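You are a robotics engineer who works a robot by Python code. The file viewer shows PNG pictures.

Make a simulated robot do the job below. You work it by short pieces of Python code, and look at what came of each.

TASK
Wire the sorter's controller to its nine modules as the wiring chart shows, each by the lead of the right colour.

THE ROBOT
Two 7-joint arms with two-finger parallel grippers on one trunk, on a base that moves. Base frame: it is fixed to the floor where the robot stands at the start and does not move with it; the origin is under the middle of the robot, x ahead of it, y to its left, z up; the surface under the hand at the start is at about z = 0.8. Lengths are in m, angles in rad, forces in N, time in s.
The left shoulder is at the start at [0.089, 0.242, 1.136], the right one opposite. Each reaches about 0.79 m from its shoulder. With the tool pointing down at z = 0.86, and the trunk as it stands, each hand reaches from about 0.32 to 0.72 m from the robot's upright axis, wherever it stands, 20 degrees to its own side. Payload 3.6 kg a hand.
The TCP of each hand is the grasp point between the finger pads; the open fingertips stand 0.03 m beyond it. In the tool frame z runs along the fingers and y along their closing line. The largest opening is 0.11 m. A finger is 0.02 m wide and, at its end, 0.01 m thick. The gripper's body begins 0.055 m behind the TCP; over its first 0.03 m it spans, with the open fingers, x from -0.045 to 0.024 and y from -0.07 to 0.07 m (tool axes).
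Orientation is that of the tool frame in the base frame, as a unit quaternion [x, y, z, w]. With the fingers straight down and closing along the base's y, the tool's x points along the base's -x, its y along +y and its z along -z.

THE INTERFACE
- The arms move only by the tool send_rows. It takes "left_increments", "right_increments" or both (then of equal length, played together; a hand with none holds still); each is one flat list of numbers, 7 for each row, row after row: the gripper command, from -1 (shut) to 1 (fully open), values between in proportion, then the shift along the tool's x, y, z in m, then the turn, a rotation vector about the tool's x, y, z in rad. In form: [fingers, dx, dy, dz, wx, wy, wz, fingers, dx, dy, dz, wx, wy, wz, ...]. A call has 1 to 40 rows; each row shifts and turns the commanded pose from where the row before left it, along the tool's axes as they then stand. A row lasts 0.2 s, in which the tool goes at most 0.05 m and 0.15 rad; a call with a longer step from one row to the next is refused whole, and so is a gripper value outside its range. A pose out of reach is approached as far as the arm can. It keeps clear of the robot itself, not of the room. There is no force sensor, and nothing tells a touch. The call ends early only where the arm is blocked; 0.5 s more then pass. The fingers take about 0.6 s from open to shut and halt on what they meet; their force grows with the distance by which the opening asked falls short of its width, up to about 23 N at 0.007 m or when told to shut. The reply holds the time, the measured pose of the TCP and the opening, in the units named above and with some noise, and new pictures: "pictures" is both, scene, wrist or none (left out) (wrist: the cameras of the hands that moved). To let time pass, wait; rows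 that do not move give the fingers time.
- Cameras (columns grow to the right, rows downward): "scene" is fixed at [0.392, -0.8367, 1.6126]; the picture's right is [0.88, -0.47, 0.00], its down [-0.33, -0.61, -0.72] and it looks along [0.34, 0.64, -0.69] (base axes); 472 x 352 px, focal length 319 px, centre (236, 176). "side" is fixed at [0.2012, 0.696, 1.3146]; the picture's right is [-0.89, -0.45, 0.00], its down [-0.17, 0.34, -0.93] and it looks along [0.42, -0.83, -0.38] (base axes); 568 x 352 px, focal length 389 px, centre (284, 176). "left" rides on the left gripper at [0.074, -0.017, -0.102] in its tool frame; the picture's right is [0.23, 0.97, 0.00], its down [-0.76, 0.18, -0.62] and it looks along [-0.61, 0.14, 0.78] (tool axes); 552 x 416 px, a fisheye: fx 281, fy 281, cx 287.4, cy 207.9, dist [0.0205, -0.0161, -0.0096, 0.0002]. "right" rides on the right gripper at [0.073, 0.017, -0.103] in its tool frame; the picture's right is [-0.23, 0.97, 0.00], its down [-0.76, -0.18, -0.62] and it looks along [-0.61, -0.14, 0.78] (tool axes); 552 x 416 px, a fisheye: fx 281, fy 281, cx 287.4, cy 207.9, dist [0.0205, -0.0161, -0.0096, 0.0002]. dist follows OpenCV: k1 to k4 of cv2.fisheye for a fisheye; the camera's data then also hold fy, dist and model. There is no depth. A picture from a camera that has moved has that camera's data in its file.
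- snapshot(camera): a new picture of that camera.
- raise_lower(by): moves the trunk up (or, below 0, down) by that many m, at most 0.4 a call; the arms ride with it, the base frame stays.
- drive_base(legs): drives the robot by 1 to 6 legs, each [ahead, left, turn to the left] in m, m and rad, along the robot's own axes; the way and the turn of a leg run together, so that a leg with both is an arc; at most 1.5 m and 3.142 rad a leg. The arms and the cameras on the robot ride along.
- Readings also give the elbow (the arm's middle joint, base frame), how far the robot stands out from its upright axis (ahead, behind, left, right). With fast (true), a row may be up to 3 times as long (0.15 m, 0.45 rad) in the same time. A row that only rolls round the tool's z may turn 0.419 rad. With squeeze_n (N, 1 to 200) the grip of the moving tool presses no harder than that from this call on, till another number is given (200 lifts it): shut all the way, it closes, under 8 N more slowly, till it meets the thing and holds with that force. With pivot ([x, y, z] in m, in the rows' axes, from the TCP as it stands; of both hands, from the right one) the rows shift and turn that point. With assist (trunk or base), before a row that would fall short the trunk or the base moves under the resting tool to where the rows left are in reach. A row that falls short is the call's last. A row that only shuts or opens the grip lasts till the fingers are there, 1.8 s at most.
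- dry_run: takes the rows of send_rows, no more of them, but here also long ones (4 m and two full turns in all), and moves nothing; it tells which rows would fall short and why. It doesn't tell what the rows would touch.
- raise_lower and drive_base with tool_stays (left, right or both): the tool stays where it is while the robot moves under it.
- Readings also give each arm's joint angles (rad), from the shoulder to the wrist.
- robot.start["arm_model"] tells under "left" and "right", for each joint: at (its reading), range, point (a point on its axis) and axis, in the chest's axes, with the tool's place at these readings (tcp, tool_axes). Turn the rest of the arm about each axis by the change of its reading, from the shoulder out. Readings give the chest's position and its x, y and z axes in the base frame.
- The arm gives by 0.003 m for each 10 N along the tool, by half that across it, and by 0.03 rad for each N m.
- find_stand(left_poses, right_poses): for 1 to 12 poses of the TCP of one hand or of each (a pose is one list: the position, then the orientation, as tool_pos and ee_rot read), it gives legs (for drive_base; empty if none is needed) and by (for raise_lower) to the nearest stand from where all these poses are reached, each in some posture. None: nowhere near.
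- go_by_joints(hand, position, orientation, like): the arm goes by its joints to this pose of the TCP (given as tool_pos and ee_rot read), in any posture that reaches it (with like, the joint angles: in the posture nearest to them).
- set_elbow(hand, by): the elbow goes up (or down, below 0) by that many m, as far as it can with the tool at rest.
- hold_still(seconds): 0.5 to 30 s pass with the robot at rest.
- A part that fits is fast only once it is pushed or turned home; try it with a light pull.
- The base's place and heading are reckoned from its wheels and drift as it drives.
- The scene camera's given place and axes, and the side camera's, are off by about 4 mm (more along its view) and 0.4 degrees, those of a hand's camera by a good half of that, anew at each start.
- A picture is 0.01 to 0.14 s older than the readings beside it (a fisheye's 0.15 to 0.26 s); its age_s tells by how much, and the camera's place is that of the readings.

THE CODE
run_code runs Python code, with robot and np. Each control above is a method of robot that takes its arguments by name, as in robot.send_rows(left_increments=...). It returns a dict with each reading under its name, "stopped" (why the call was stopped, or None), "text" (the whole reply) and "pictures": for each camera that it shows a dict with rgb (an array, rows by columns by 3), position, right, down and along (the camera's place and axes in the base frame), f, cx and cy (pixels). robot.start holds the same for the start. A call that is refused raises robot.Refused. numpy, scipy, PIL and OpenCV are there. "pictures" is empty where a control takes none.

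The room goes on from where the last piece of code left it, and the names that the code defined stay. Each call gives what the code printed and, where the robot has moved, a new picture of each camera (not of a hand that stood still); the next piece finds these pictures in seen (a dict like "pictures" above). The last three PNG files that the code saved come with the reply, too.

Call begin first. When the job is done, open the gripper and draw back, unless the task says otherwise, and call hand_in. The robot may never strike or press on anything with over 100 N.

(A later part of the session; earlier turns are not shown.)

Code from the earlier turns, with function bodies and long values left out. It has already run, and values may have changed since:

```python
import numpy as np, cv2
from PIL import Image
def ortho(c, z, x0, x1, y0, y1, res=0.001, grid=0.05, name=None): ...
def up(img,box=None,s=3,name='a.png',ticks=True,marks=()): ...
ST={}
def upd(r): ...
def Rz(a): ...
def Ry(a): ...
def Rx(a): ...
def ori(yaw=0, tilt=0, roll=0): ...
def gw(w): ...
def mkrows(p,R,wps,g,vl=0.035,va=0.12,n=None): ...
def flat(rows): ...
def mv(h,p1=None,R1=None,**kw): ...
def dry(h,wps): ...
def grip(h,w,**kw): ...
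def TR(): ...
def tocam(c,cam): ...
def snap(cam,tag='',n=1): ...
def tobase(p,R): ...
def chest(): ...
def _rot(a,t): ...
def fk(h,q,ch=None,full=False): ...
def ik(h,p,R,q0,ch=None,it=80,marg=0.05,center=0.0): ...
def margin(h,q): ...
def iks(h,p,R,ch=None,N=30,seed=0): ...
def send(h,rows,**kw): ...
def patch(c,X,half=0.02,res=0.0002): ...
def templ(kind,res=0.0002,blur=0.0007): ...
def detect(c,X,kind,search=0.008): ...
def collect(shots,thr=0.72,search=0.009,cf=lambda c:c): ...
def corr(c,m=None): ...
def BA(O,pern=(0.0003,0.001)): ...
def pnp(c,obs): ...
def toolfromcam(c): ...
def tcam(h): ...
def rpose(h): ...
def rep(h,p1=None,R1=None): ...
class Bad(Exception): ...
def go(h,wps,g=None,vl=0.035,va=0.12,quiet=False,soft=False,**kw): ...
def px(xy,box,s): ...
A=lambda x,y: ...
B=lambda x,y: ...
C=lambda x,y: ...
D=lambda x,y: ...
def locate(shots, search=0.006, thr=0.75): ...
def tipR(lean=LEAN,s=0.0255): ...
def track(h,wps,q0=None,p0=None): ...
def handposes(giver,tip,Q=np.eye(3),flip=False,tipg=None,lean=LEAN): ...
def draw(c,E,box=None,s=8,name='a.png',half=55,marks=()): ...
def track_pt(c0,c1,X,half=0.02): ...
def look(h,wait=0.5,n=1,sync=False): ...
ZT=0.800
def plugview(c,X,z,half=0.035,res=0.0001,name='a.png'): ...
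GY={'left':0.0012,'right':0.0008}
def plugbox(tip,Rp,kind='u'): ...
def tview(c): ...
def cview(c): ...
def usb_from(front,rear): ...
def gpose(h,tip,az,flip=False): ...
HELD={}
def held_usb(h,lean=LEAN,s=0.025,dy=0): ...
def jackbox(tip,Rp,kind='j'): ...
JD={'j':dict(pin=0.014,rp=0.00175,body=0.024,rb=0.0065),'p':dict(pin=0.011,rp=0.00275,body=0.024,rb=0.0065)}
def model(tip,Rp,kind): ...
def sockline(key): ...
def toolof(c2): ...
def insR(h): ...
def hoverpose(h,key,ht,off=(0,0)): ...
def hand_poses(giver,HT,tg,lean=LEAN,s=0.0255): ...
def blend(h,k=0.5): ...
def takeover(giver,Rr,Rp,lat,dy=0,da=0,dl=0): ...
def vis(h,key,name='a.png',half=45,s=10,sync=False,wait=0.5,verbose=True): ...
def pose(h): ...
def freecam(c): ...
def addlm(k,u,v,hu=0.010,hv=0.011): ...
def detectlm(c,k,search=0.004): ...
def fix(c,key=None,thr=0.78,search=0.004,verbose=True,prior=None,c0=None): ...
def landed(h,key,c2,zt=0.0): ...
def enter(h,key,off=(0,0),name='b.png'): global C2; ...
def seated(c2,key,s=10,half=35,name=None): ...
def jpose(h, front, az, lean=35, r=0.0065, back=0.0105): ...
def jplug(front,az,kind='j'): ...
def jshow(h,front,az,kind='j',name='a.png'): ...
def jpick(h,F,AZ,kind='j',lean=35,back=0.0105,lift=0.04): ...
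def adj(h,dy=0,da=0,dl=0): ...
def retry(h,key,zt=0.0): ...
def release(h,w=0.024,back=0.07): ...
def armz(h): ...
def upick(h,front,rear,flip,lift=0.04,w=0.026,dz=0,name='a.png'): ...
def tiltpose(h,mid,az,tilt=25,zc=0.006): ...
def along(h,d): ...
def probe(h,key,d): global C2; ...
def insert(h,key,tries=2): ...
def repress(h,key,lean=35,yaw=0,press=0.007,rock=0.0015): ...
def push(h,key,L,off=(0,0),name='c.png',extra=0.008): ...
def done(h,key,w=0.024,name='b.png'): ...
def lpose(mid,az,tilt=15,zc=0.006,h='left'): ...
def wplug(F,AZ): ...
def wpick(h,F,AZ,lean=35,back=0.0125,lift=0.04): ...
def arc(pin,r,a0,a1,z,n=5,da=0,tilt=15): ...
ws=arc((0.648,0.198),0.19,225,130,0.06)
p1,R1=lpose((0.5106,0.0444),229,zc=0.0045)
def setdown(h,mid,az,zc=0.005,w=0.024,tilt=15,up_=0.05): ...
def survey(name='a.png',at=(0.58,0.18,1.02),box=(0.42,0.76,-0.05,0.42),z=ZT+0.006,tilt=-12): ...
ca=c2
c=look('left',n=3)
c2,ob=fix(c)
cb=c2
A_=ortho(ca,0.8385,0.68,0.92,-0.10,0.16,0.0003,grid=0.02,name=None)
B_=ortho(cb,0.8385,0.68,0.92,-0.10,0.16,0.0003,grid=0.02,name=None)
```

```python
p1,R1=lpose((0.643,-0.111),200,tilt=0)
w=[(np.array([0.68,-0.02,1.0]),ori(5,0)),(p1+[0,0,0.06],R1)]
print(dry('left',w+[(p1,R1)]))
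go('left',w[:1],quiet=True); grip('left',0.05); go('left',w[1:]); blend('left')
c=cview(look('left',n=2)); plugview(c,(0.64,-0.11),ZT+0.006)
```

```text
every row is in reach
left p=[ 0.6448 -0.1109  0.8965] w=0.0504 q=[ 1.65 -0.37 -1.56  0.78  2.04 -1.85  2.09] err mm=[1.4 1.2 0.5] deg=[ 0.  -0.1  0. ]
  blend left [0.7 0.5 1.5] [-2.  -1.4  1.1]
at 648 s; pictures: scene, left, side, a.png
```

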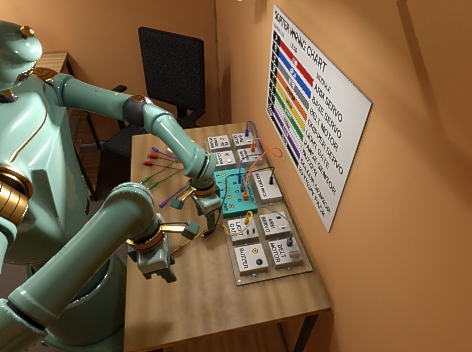

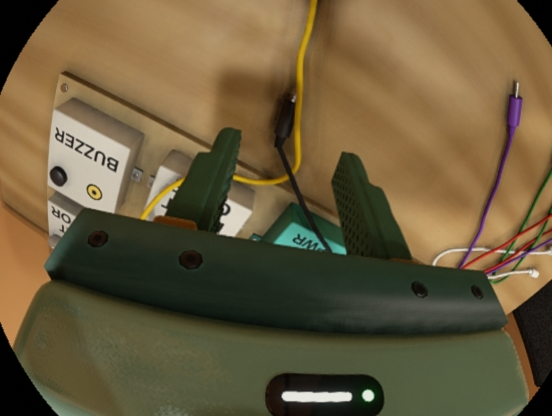

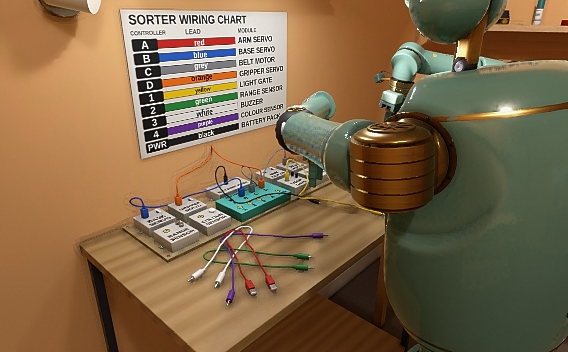

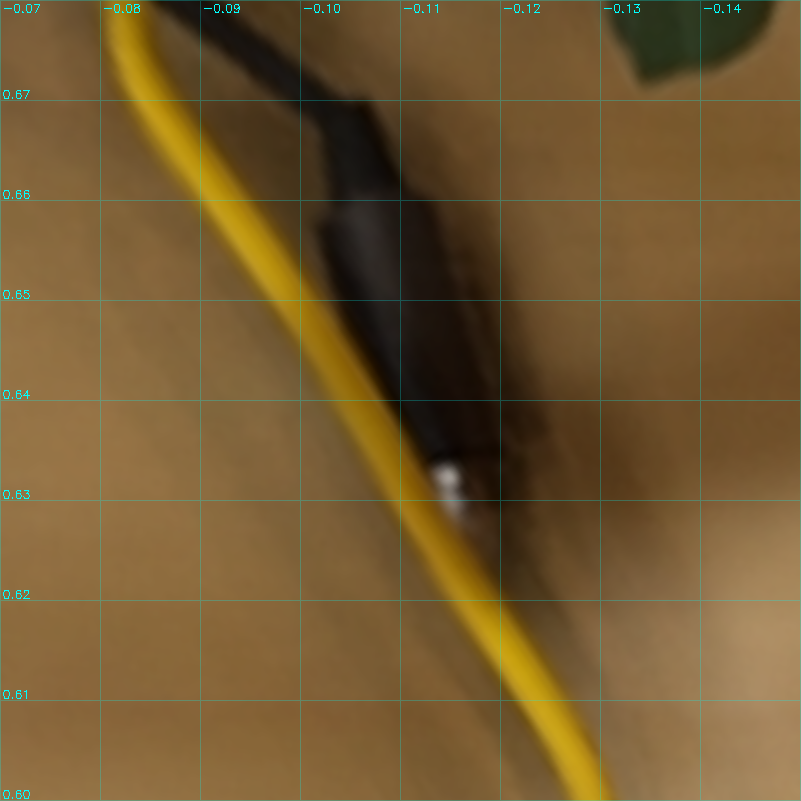

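```python
p1,R1=lpose((0.46,-0.168),195,tilt=15)
w=[(np.array([0.56,-0.12,0.92]),ori(18,-8)),(p1+[0,0,0.045],R1)]
print(dry('left',w+[(p1,R1)]))
print(pose('right')[0])
go('right',[(np.array([0.54,-0.42,1.05]),ori(0,10)@Rz(180))])
grip('left',0.03); go('left',w); blend('left')
c=cview(look('left',n=2)); plugview(c,(0.46,-0.17),ZT+0.0065)
```

```text
every row is in reach
[ 0.54 -0.33  1.02]
right p=[ 0.5392 -0.4195  1.0489] w=0.0297 q=[ 2.26  1.57 -1.72  2.01 -2.23  2.13 -0.29] err mm=[-0.8  0.5 -1.1] deg=[ 0.  -0.2  0.1]
left p=[ 0.4667 -0.1662  0.8803] w=0.0303 q=[ 1.55 -0.39 -1.6   1.19  2.17 -1.78  2.4 ] err mm=[-1.1  0.9  0.3] deg=[-0.   0.1 -0. ]
  blend left [-0.2 -0.2  0.3] [1.7 3.3 0.7]
at 652 s; pictures: scene, right, left, side, a.png
```

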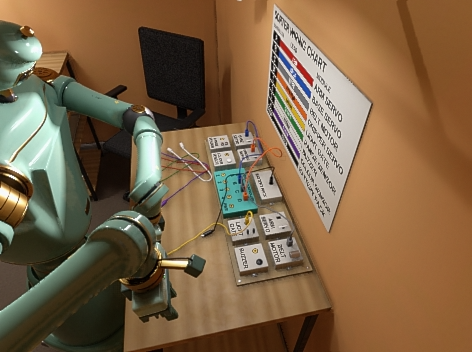

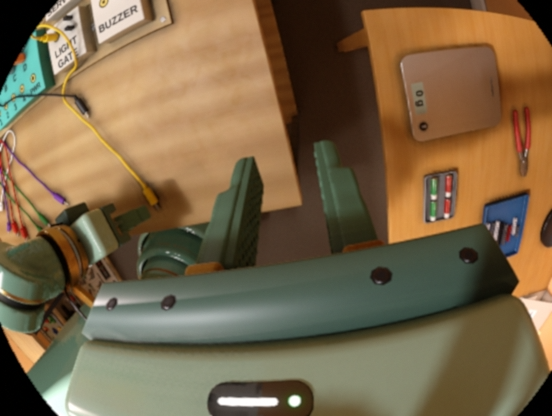

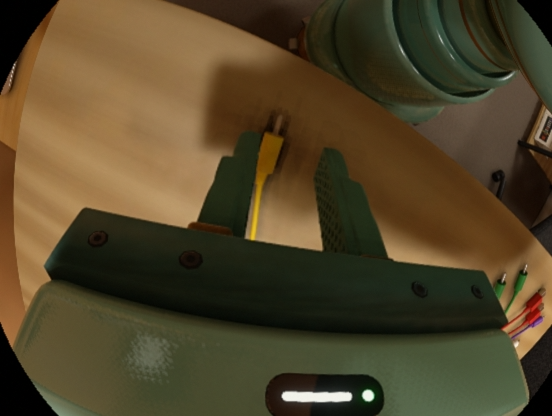

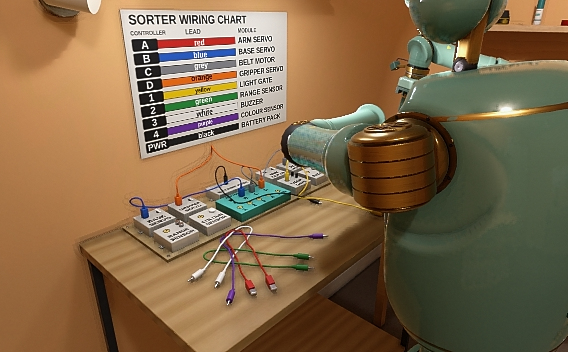

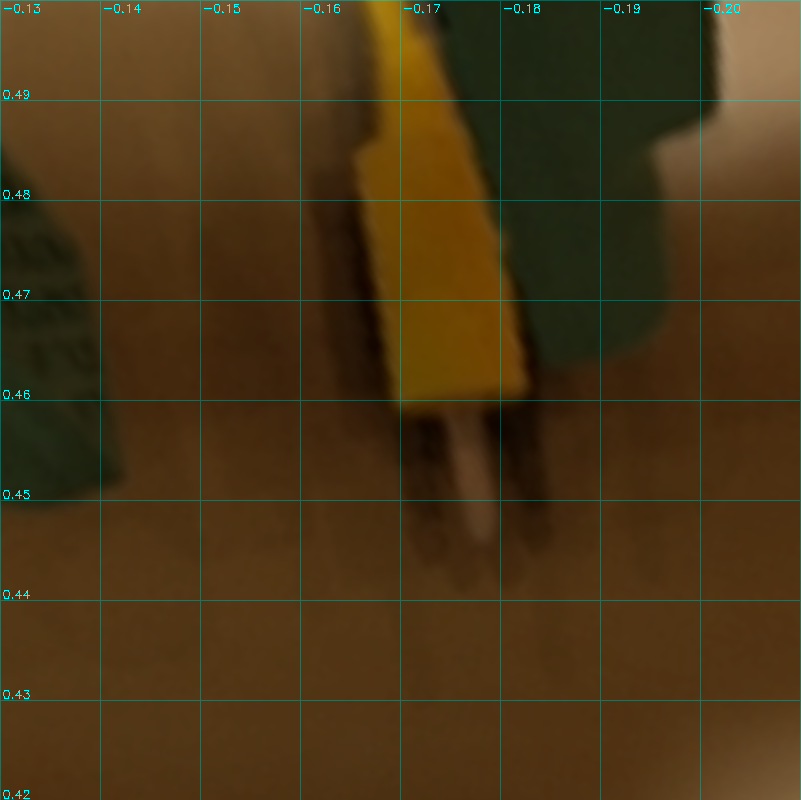

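```python
def bodypick(h,mid,az,zc=0.0045,tilt=15,w=0.024,lo=0.0105,hi=0.014):
    p1,R1=lpose(mid,az,tilt,zc,h); grip(h,w); go(h,[(p1+[0,0,0.02],R1)],vl=0.02,quiet=True); go(h,[(p1,R1)],vl=0.008,quiet=True)
    grip(h,0); print('width',ST[h+'_width'])
    if not lo<ST[h+'_width']<hi: raise Bad('width')
    return p1,R1
p1,R1=bodypick('left',(0.4727,-0.174),189.5)
go('left',[(p1+[0,0,0.02],R1)],vl=0.015,quiet=True)
setdown('left',(0.462,-0.075),178)
p1,R1=lpose((0.643,-0.111),200,tilt=0)
grip('left',0.05); go('left',[(np.array([0.55,-0.09,0.92]),ori(10,-8)),(p1+[0,0,0.06],R1)]); blend('left')
c=cview(look('left',n=2)); plugview(c,(0.64,-0.11),ZT+0.006)
```

```text
NOTE ['left hand out of reach, approached as far as the arm can: row 1 (row 1: joint 2 at its end (1 is at the shoulder); short by 0.004 m and 0.017 rad)']
left p=[ 0.472  -0.1697  0.8683] w=0.0242 q=[ 1.52 -0.41 -1.6   1.15  2.15 -1.79  2.34] err mm=[-8.5  4.2 14.8] deg=[ 0.  -0.1  3.6]
Traceback (most recent call last):
  File "code113", line 7, in <module>
    p1,R1=bodypick('left',(0.4727,-0.174),189.5)
          ~~~~~~~~^^^^^^^^^^^^^^^^^^^^^^^^^^^^^^
  File "code113", line 3, in bodypick
    p1,R1=lpose(mid,az,tilt,zc,h); grip(h,w); go(h,[(p1+[0,0,0.02],R1)],vl=0.02,quiet=True); go(h,[(p1,R1)],vl=0.008,quiet=True)
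                                              ~~^^^^^^^^^^^^^^^^^^^^^^^^^^^^^^^^^^^^^^^^^^^
Bad: move fell short
at 653 s; pictures: scene, left, side
```

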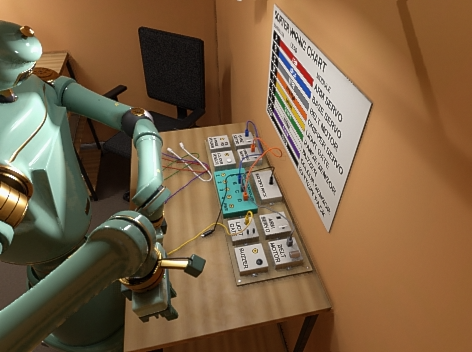

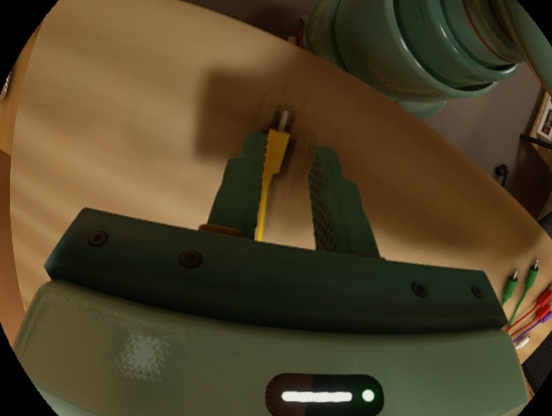

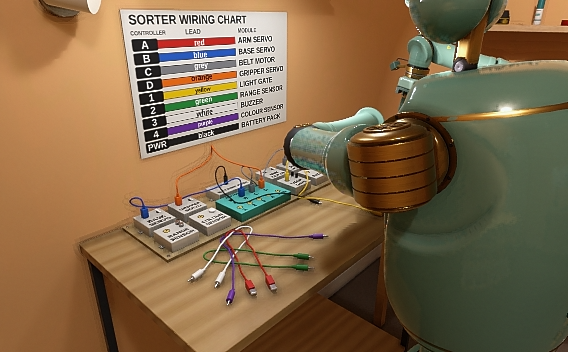

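```python
for tilt,az in((0,190),(-10,190),(5,195),(25,200),(15,200)):
    p1,R1=lpose((0.4727,-0.174),az,tilt,0.0045)
    print(tilt,az,dry('left',[(p1+[0,0,0.03],R1),(p1,R1)]))
```

```text
0 190 left hand would fall short: row 1, 2 (row 1: joint 2 at its end (1 is at the shoulder); short by 0.007 m and 0.262 rad; no clear posture reaches the last pose from here; it does with the base -0.071 m ahead and -0.071 to the left; it does with the tool turned by [-0.262, 0.035, 0.0] rad about the base axes; with assist the robot looks for a place from which the rows are in reach)
-10 190 left hand would fall short: row 1, 2 (row 1: joint 2 at its end (1 is at the shoulder); short by 0.009 m and 0.419 rad; no clear posture reaches the last pose from here; it does with the base -0.071 m ahead and -0.071 to the left; it does with the tool turned by [-0.262, 0.017, -0.052] rad about the base axes; with assist the robot looks for a place from which the rows are in reach)
5 195 left hand would fall short: row 1, 2 (row 1: joint 2 at its end (1 is at the shoulder); short by 0.006 m and 0.157 rad; no clear posture reaches the last pose from here; it does with the base -0.071 m ahead and -0.071 to the left; it does with the tool turned by [-0.262, 0.0, 0.017] rad about the base axes; with assist the robot looks for a place from which the rows are in reach)
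25 200 every row is in reach
15 200 every row is in reach
at 653 s; pictures: scene, side
```

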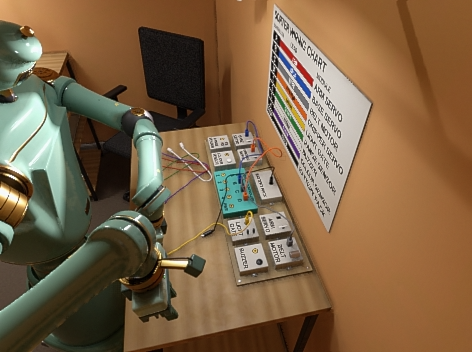

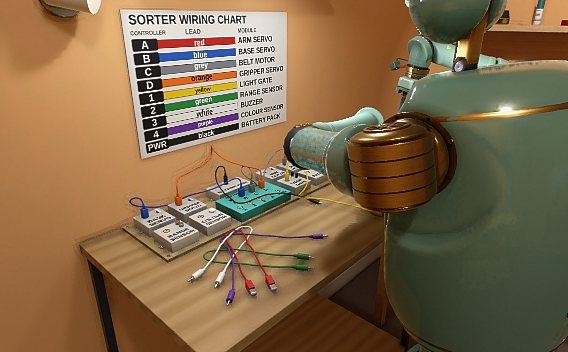

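```python
p1,R1=bodypick('left',(0.4715,-0.1742),200,zc=0.006,tilt=25,w=0.028)
p2,R2=lpose((0.462,-0.075),180,25,0.0064)
print(dry('left',[(p1+[0,0,0.02],R1),(p2+[0,0,0.025],R2),(p2,R2)]))
go('left',[(p1+[0,0,0.02],R1)],vl=0.015,quiet=True)
setdown('left',(0.462,-0.075),180,zc=0.0064,tilt=25)
p1,R1=lpose((0.643,-0.111),200,tilt=0)
grip('left',0.05); go('left',[(np.array([0.55,-0.09,0.92]),ori(10,-10)),(p1+[0,0,0.06],R1)]); blend('left')
c=cview(look('left',n=2)); plugview(c,(0.64,-0.11),ZT+0.006)
```

```text
width 0.0117
every row is in reach
  blend left [1.4 0.9 0.9] [0.2 4.9 0.1]
left p=[ 0.6447 -0.1125  0.8978] w=0.0496 q=[ 1.64 -0.38 -1.55  0.77  2.04 -1.86  2.09] err mm=[ 1.3 -0.4  1.8] deg=[ 0.   0.3 -0.1]
  blend left [ 0.7 -1.   1.5] [ 0.8  0.7 -3.6]
at 665 s; pictures: scene, left, side, a.png
```

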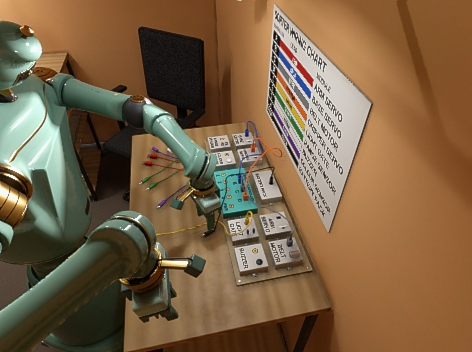

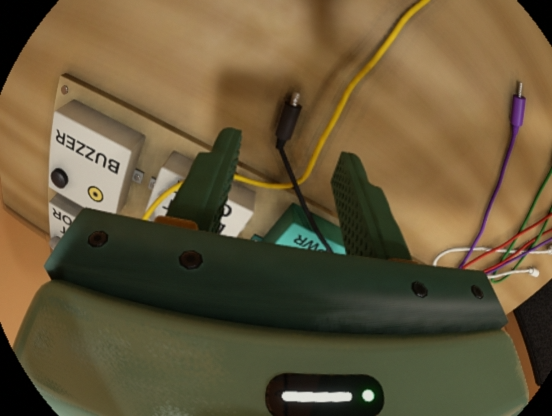

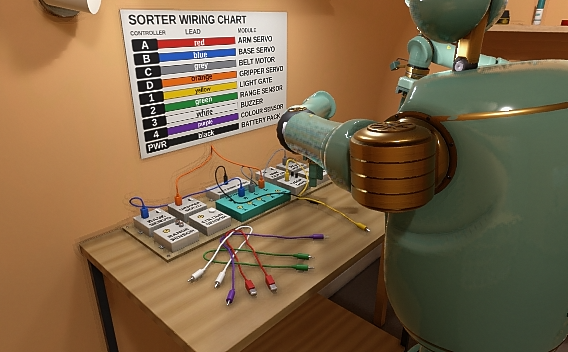

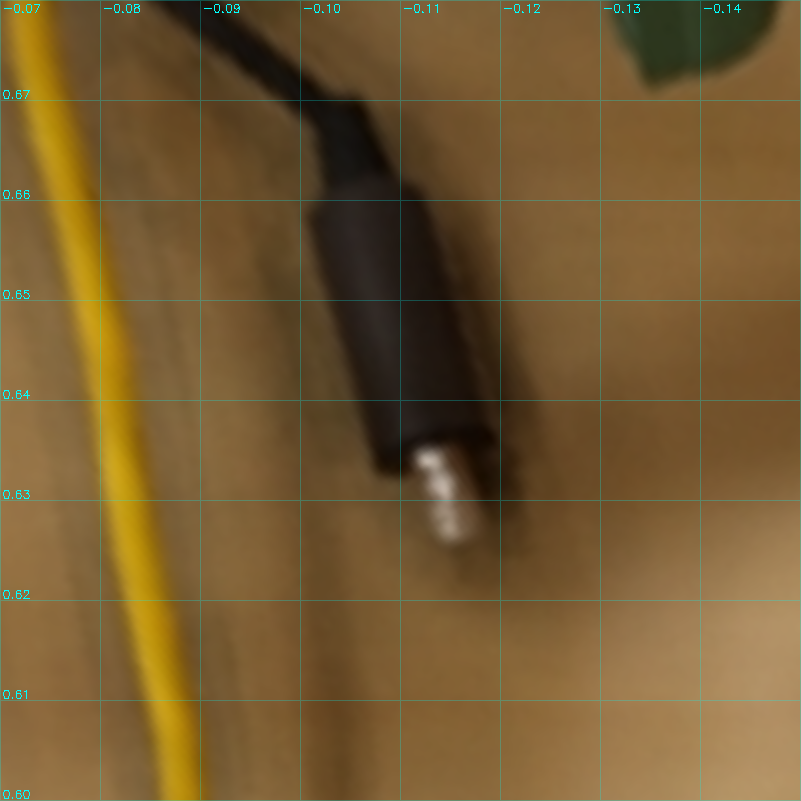

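```python
p1,R1=bodypick('left',(0.6455,-0.1104),195,zc=0.004,tilt=10)
p2,R2=lpose((0.565,-0.025),195,10,0.0044)
go('left',[(p1+[0,0,0.03],R1),(p2+[0.025,-0.02,0.035],R2)],vl=0.015,quiet=True)
setdown('left',(0.565,-0.025),195,zc=0.0044,tilt=10,up_=0.04)
c=cview(look('left',n=2)); plugview(c,(0.57,-0.025),ZT+0.006)
```

```text
NOTE ['left hand out of reach, approached as far as the arm can: row 2 (row 2: joint 2 at its end (1 is at the shoulder); short by 0.007 m and 0.035 rad)']
left p=[ 0.6479 -0.1089  0.8749] w=0.0237 q=[ 1.6  -0.4  -1.57  0.64  2.09 -1.82  1.92] err mm=[-2.9  1.3 21.4] deg=[ 1.2 -4.7  2.8]
Traceback (most recent call last):
  File "code116", line 2, in <module>
    p1,R1=bodypick('left',(0.6455,-0.1104),195,zc=0.004,tilt=10)
          ~~~~~~~~^^^^^^^^^^^^^^^^^^^^^^^^^^^^^^^^^^^^^^^^^^^^^^
  File "code113", line 3, in bodypick
    p1,R1=lpose(mid,az,tilt,zc,h); grip(h,w); go(h,[(p1+[0,0,0.02],R1)],vl=0.02,quiet=True); go(h,[(p1,R1)],vl=0.008,quiet=True)
                                              ~~^^^^^^^^^^^^^^^^^^^^^^^^^^^^^^^^^^^^^^^^^^^
Bad: move fell short
at 667 s; pictures: scene, left, side
```

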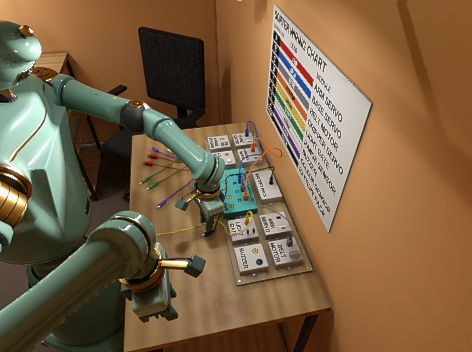

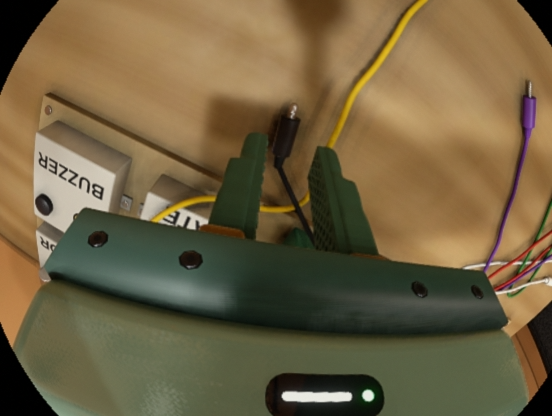

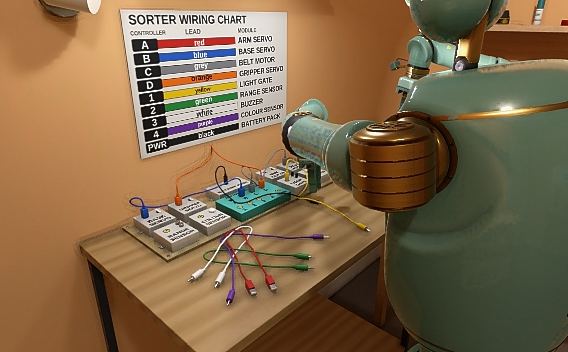

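```python
for tilt,az in((0,195),(0,202),(-10,195),(-15,200),(-20,195)):
    p1,R1=lpose((0.6455,-0.1104),az,tilt,0.0045); p2,R2=lpose((0.565,-0.025),195,tilt,0.0045)
    print(tilt,az,dry('left',[(p1+[0,0,0.03],R1),(p1,R1),(p1+[0,0,0.03],R1),(p2+[0,0,0.03],R2),(p2,R2)])[:150])
```

```text
0 195 every row is in reach
0 202 every row is in reach
-10 195 every row is in reach
-15 200 every row is in reach
-20 195 every row is in reach
at 667 s; pictures: scene, side
```

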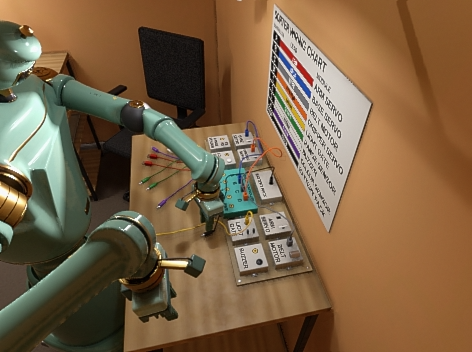

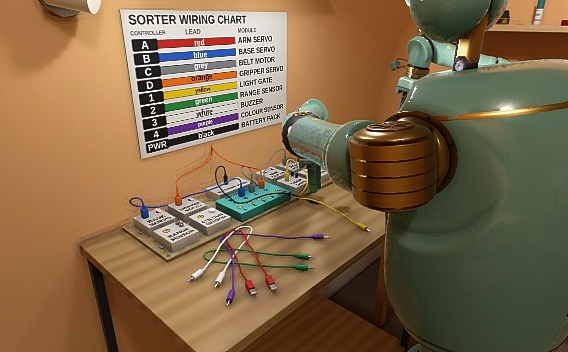

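```python
p1,R1=lpose((0.647,-0.110),197,-10,0.004)
go('left',[(p1+[0,0,0.03],R1)]); blend('left')
p1,R1=bodypick('left',(0.647,-0.110),197,zc=0.004,tilt=-10)
p2,R2=lpose((0.565,-0.025),195,-10,0.0044)
go('left',[(p1+[0,0,0.03],R1),(p2+[0.025,-0.02,0.035],R2)],vl=0.015,quiet=True)
setdown('left',(0.565,-0.025),195,zc=0.0044,tilt=-10,up_=0.04)
c=cview(look('left',n=2)); plugview(c,(0.57,-0.025),ZT+0.006)
```

```text
left p=[ 0.6421 -0.1126  0.8628] w=0.0237 q=[ 1.63 -0.36 -1.71  0.91  1.87 -1.71  2.12] err mm=[-0.2  0.1 -0.7] deg=[-0.  -0.1 -0.5]
  blend left [-0.5 -0.6 -0.6] [-2.2  0.3 -7.9]
width 0.0116
  blend left [-1.4  0.1 -1. ] [2.4 1.9 3. ]
at 682 s; pictures: scene, left, side, a.png
```

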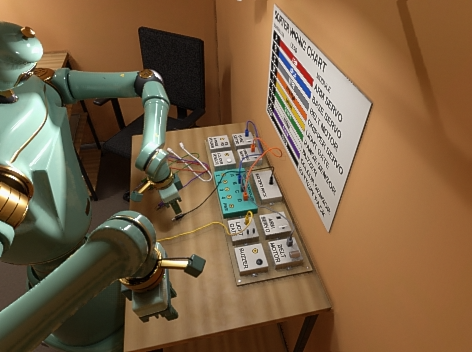

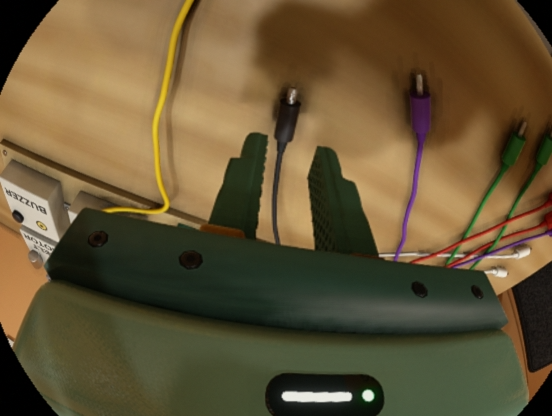

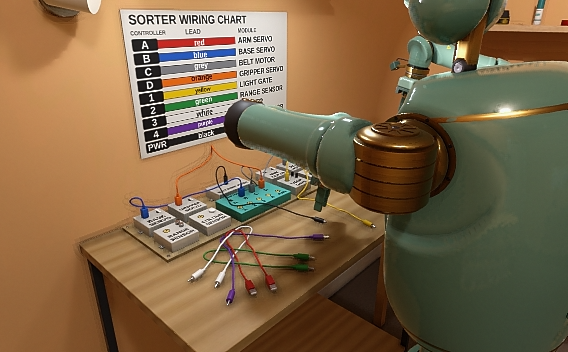

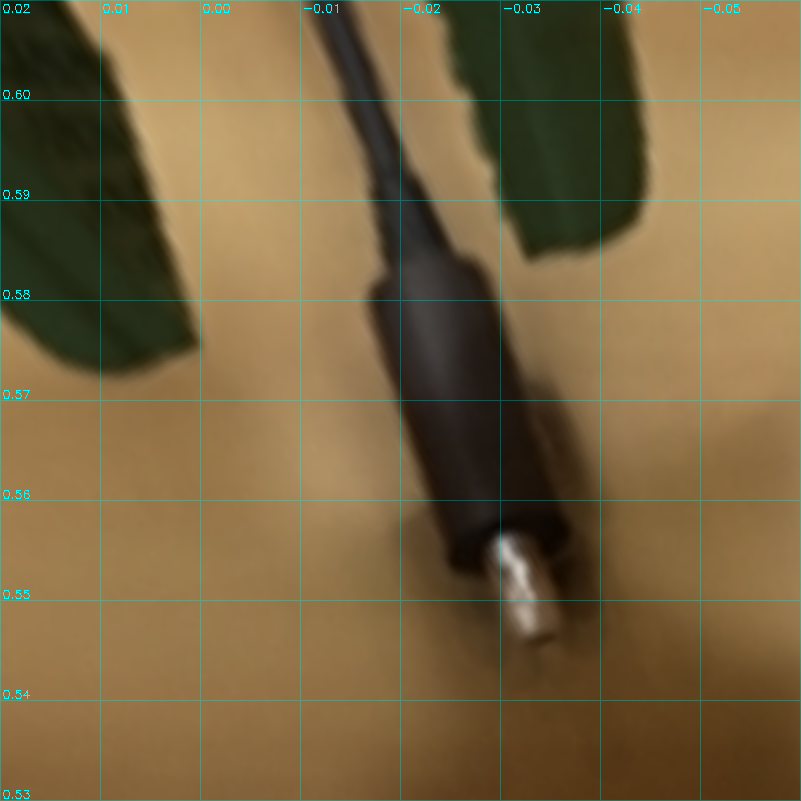

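```python
c_first=c
F=(0.555,-0.0308); AZ=197
p,R=jpose('left',F,AZ,lean=40,r=0.006)
pc,Rc=pose('left')
w=[(p+[0,0,0.07],ori(17,-25)),(p+[0,0,0.03],R)]
print(dry('left',w+[(p,R)]))
go('left',w); blend('left'); go('left',[w[-1]],quiet=True)
c=jshow('left',F,AZ,'p')
print(JD)
```

```text
every row is in reach
left p=[ 0.5846 -0.0225  0.8579] w=0.0236 q=[ 1.44 -0.13 -1.49  0.7   2.85 -2.23  1.95] err mm=[-0.5  0.4 -0.2] deg=[-0.1  0.  -0. ]
  blend left [-1.  -0.8  0.2] [ 1.7 -1.   0.1]
{'j': {'pin': 0.0135, 'rp': 0.00175, 'body': 0.025, 'rb': 0.00625}, 'p': {'pin': 0.009, 'rp': 0.00275, 'body': 0.025, 'rb': 0.006}}
at 691 s; pictures: scene, left, side, a.png
```

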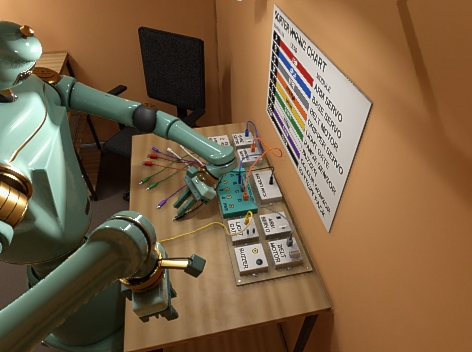

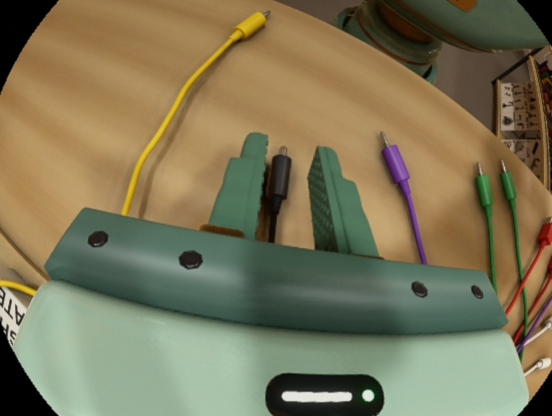

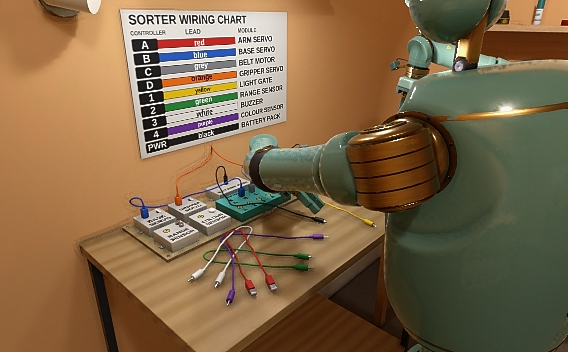

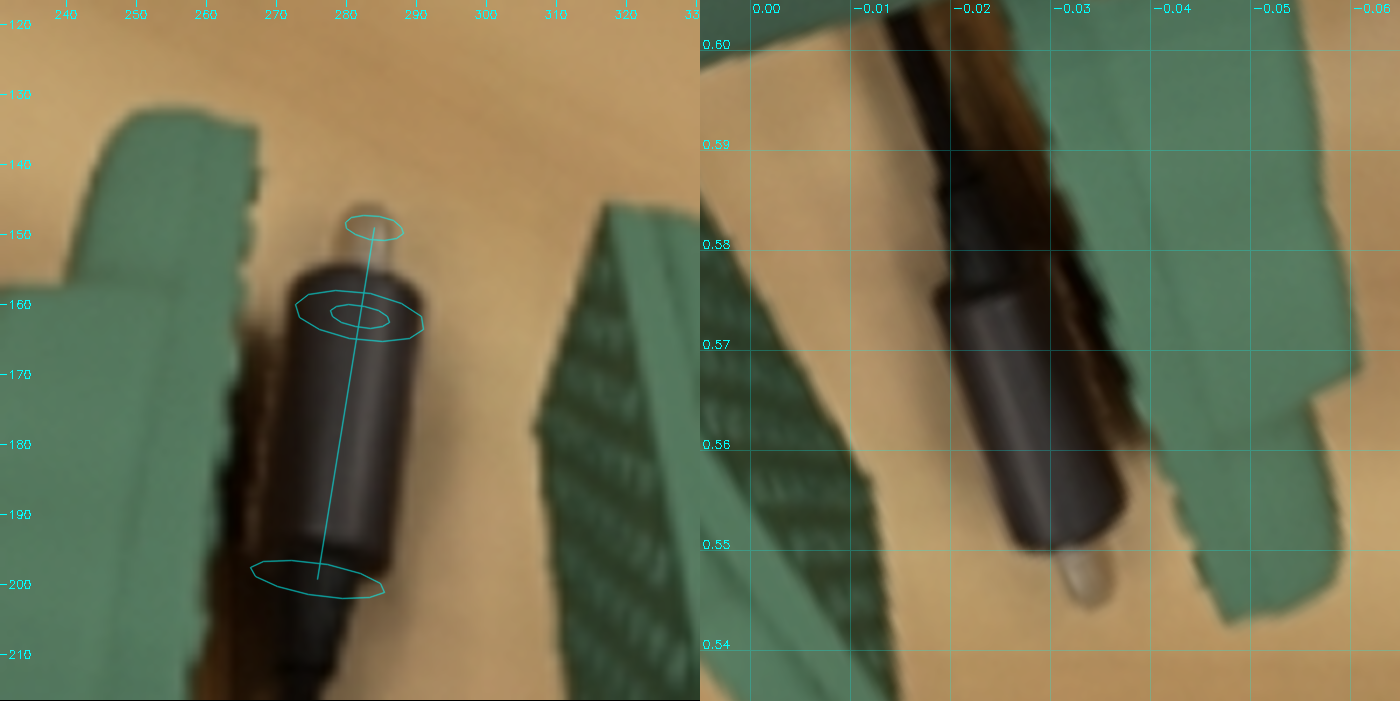

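```python
def tri2(ca,A,cb,B,z):
    oa,ob_=ca['position'],cb['position']; da=np.r_[A,z]-oa; db=np.r_[B,z]-ob_
    t=np.linalg.lstsq(np.array([da,-db]).T,ob_-oa,rcond=None)[0]; return (oa+t[0]*da+ob_+t[1]*db)/2
print(c_first['position'],c['position'])
for A,B in(((0.5465,-0.0338),(0.5455,-0.0338)),((0.555,-0.0308),(0.553,-0.0317)),((0.582,-0.0225),(0.576,-0.0238)),((0.592,-0.0195),(0.586,-0.021))):
    print(tri2(c_first,A,c,B,0.806))
s=snap('side',n=3); up(s,(290,195,350,235),16,'a.png')
```

```text
[ 0.4848 -0.0636  0.9612] [ 0.6224 -0.0274  0.973 ]
[ 0.546  -0.0339  0.8071]
[ 0.5539 -0.0315  0.8084]
[ 0.5779 -0.0241  0.8126]
[ 0.5874 -0.0213  0.8126]
at 691 s; pictures: a.png
```

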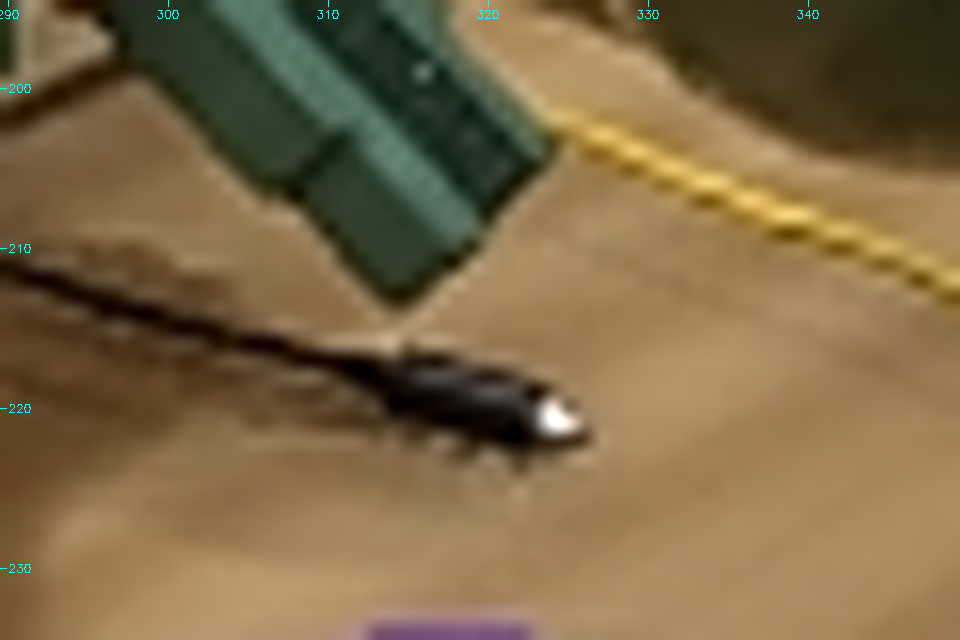

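```python
def jpick2(h,F,AZ,kind='j',pitch=0,zf=None,lean=35,back=0.0105,lift=0.04):
    rb=JD[kind]['rb']; zf=rb if zf is None else zf; pr=np.radians(pitch)
    R=ori(AZ+180,-(90-lean-pitch)); a=np.array([np.cos(np.radians(AZ))*np.cos(pr),np.sin(np.radians(AZ))*np.cos(pr),-np.sin(pr)])
    X=np.r_[F,ZT+zf]-a*back; l=np.radians(lean+pitch); xc=min(0,-(0.0012+0.01*np.cos(l)-(X[2]-ZT))/np.cos(l))
    p=X-R@np.array([xc,GY[h],0.03]); tip=np.r_[F,ZT+zf]+a*JD[kind]['pin']; w=np.cross(R[:,1],a); Rp=np.array([a,w,np.cross(a,w)]).T
    r=dry(h,[(p+[0,0,0.012],R),(p,R)])
    if 'every row' not in r: raise Bad(r)
    go(h,[(p+[0,0,0.012],R),(p,R)],vl=0.008,quiet=True); c=look(h); print('at pick',np.round((c['tp']-p)*1000,1),np.round((c['rp']-p)*1000,1))
    A_=draw(cview(c),jackbox(tip,Rp,kind),None,7,None,50)
    grip(h,0); print('width',ST[h+'_width'])
    if not 0.009<ST[h+'_width']<0.0145:
        Image.fromarray(A_).save('a.png'); raise Bad('width')
    HELD[h]=dict(tip=R.T@(tip-p),Rp=R.T@Rp,kind=kind,lean=lean)
    go(h,[(p+[0,0,lift]-0.3*lift*a*[1,1,0],R)],vl=0.01,quiet=True); c=look(h,n=2); H=HELD[h]
    B_=draw(tview(c),jackbox(H['tip'],H['Rp'],kind),None,7,None,50); Image.fromarray(np.hstack([A_,B_])).save('a.png'); print(H['tip'],ST[h+'_width']); return c
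c=jpick2('left',(0.5539,-0.0315),197,'p',pitch=7.5,zf=0.0072)
```

```text
at pick [0.1 0.  0.3] [0.4 0.7 1. ]
width 0.012
[0.0112 0.0012 0.046 ] 0.012
at 696 s; pictures: scene, left, side, a.png
```

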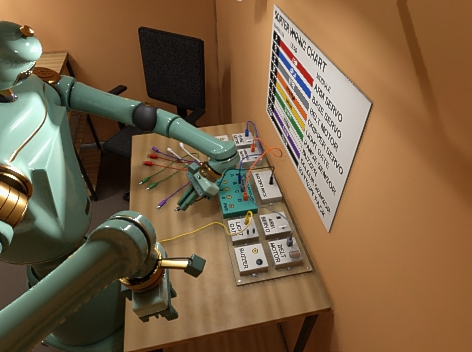

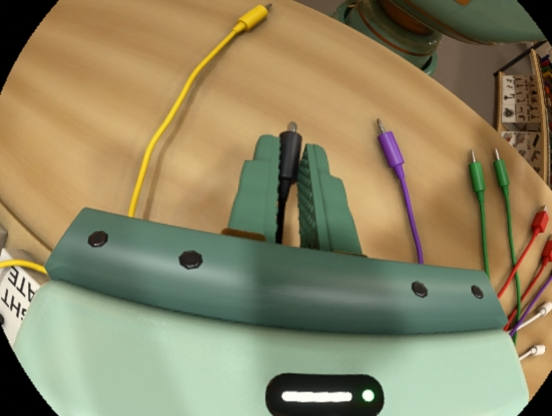

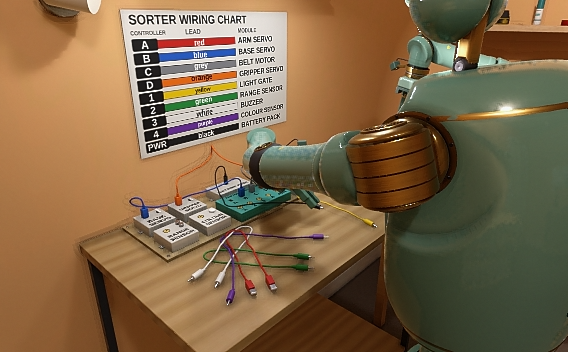

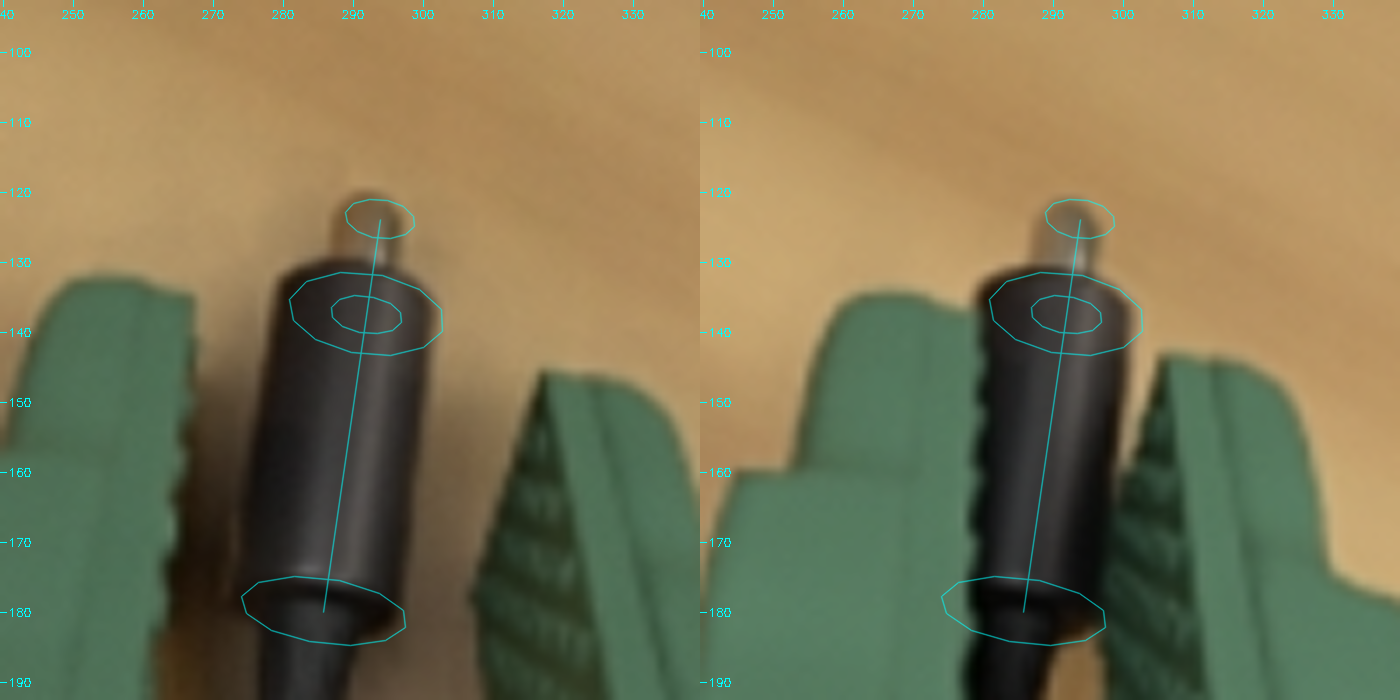

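```python
adj('left',dy=-0.0009); along('left',-0.001)
p,R=pose('left')
w=[(p+[0.02,0,0.05],ori(12,-25)),(np.array([0.66,-0.02,0.97]),ori(3,15)),hoverpose('left','PWR',0.14,(0.0,0.02)),hoverpose('left','PWR',0.14,(0.05,0.0))]
print(dry('left',w+[hoverpose('left','PWR',0.025)]))
go('left',w,vl=0.025)
```

```text
every row is in reach
left p=[ 0.7694 -0.0459  1.0234] w=0.0118 q=[ 1.71 -0.14 -1.32  1.07  1.42 -1.84  1.72] err mm=[ 0.8 -1.8  1.4] deg=[ 0.2 -0.  -0. ]
at 699 s; pictures: scene, left, side
```

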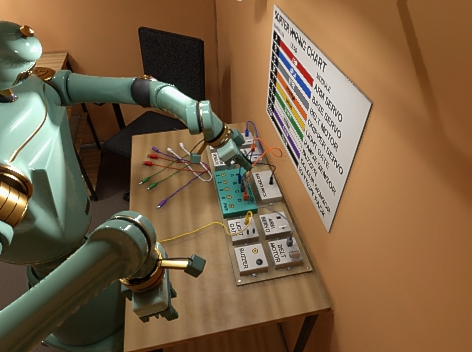

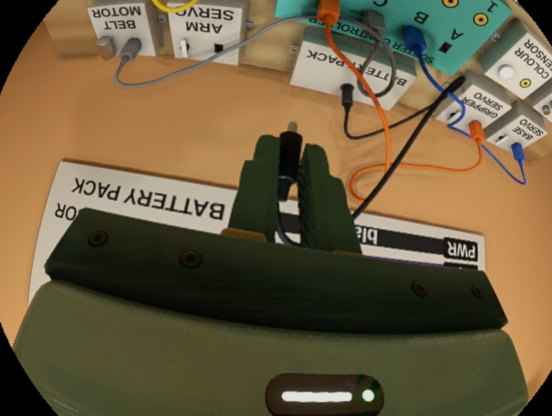

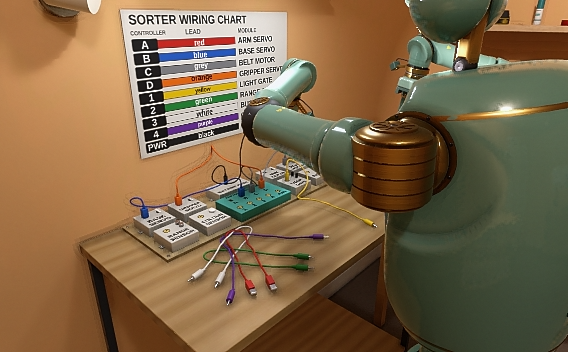

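```python
go('left',[hoverpose('left','PWR',0.07,(0.01,0)),hoverpose('left','PWR',0.025)],vl=0.02)
d,c2=vis('left','PWR',half=60,s=8,sync=True)
```

```text
left p=[ 0.7171 -0.0468  0.9068] w=0.0118 q=[ 1.5  -0.06 -1.46  1.32  1.25 -1.8   1.93] err mm=[-1.4 -2.7 -0.2] deg=[ 0.3 -0.   0.1]
  pnp n=21 rms 0.08 rot [1. 0. 4.] | tip [ 1.9 -0.7 25.4] cmd [ 0.  0. 25.] read [-0.  -1.1 25. ] w 0.0118
at 702 s; pictures: scene, left, side, a.png
```

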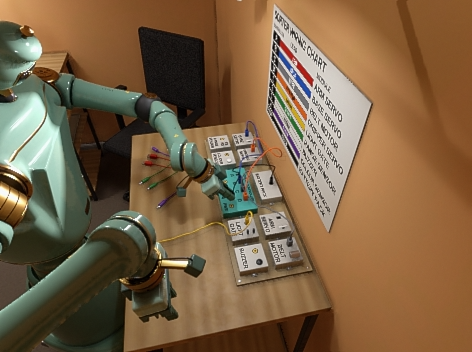

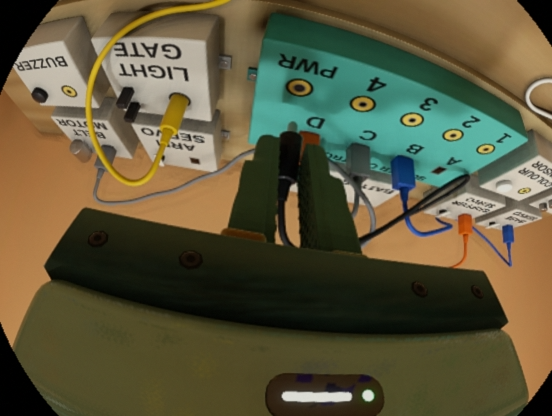

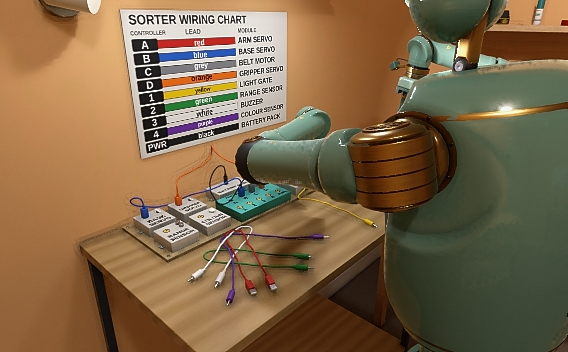

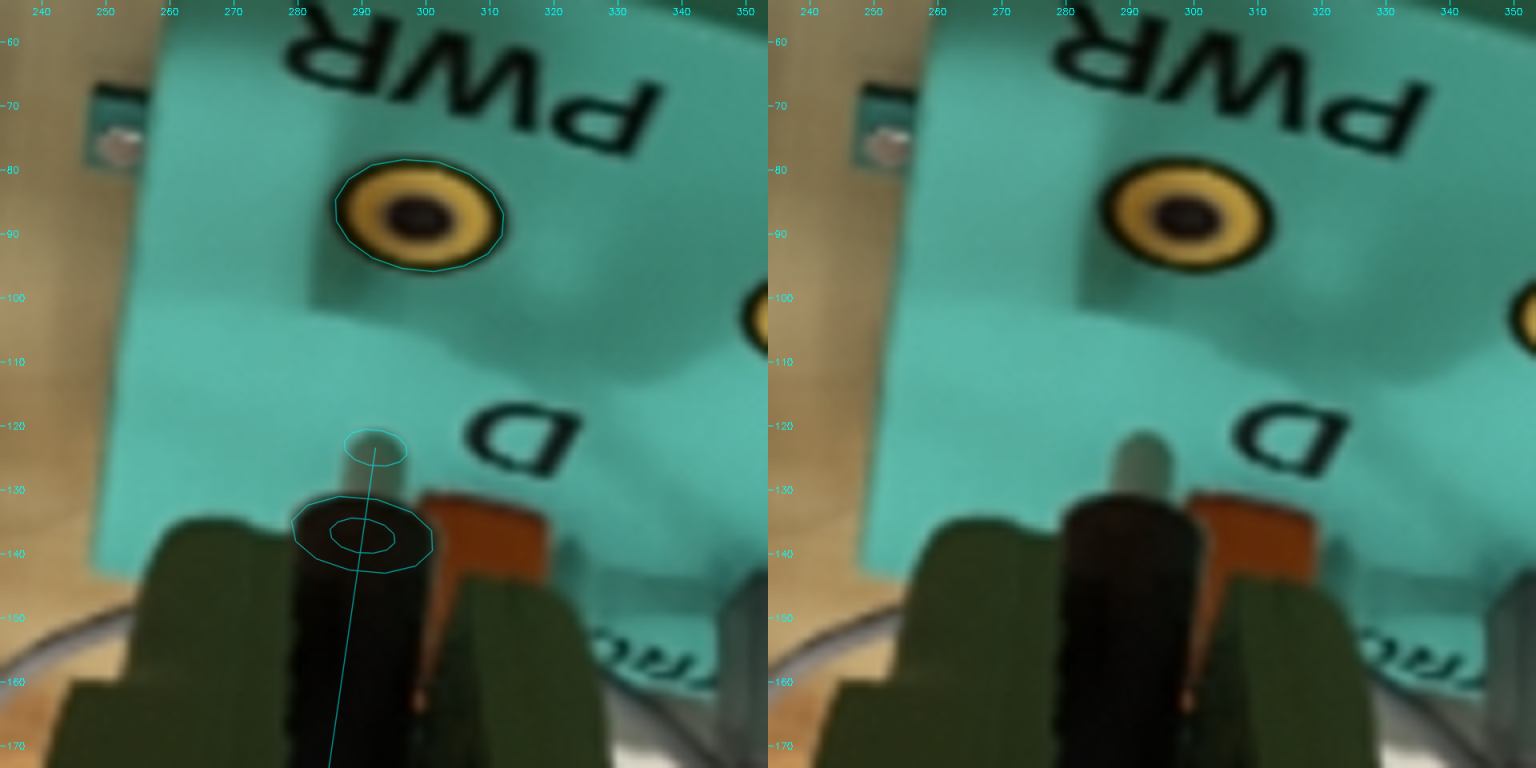

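```python
ok=insert('left','PWR'); print(ok)
```

```text
pnp n=19 rms 0.08 rot [2. 0. 3.] | tip [0.1 0.3 4. ] cmd [0. 0. 4.] read [-0.8  0.7  3.9] w 0.0118
  pnp n=19 rms 0.09 rot [2. 1. 4.] | tip [-0.4 -0.6  3.3] cmd [0. 0. 3.] read [-1.  -1.   4.1] w 0.0118
  pnp n=16 rms 0.15 rot [-3. -4. -8.] | tip [-0.  -0.3 -1.9] cmd [ 0.   0.  -4.5] read [-1.6  0.5 -2.4] w 0.012
  pnp n=15 rms 0.10 rot [-9. -5. -9.] | tip [-0.  -0.4 -3.2] cmd [ 0.  0. -7.] read [-1.2  0.4 -3.5] w 0.012
  pnp n=16 rms 0.11 rot [-7. -5. -9.] | tip [-0.2 -0.5 -5.2] cmd [ 0.  0. -9.] read [-0.8 -1.6 -4.8] w 0.0118
  pnp n=17 rms 0.09 rot [-8. -6. -9.] | tip [-0.3 -0.4 -6.1] cmd [ -0.2  -0.3 -10. ] read [-2.7 -1.1 -5.4] w 0.0118
  pnp n=17 rms 0.11 rot [-16.  -4.  -7.] | tip [-0.3 -0.6 -7.1] cmd [ -0.2  -0.3 -14. ] read [-0.8 -1.4 -7.4] w 0.0118
  pnp n=17 rms 0.09 rot [-22.  -5.  -6.] | tip [-0.4 -0.8 -7.3] cmd [ -0.2  -0.4 -17. ] read [-2.1 -1.8 -7.5] w 0.0118
  pnp n=19 rms 0.09 rot [ 4. -3. -5.] | tip [-0.4 -0.7 -7.1] cmd [-0.3 -0.6 -5.7] read [-2.2 -0.4 -7.6] w 0.0118
  pnp n=17 rms 0.10 rot [-13.  -5.  -7.] | tip [-0.4 -0.7 -7.2] cmd [ -0.3  -0.6 -15.3] read [-1.5 -1.  -7.4] w 0.0118
pushed to -7.3, light pull -7.1, pressed again -7.2, corrected depth -7.4
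False
at 718 s; pictures: scene, left, side, b.png, c.png
```

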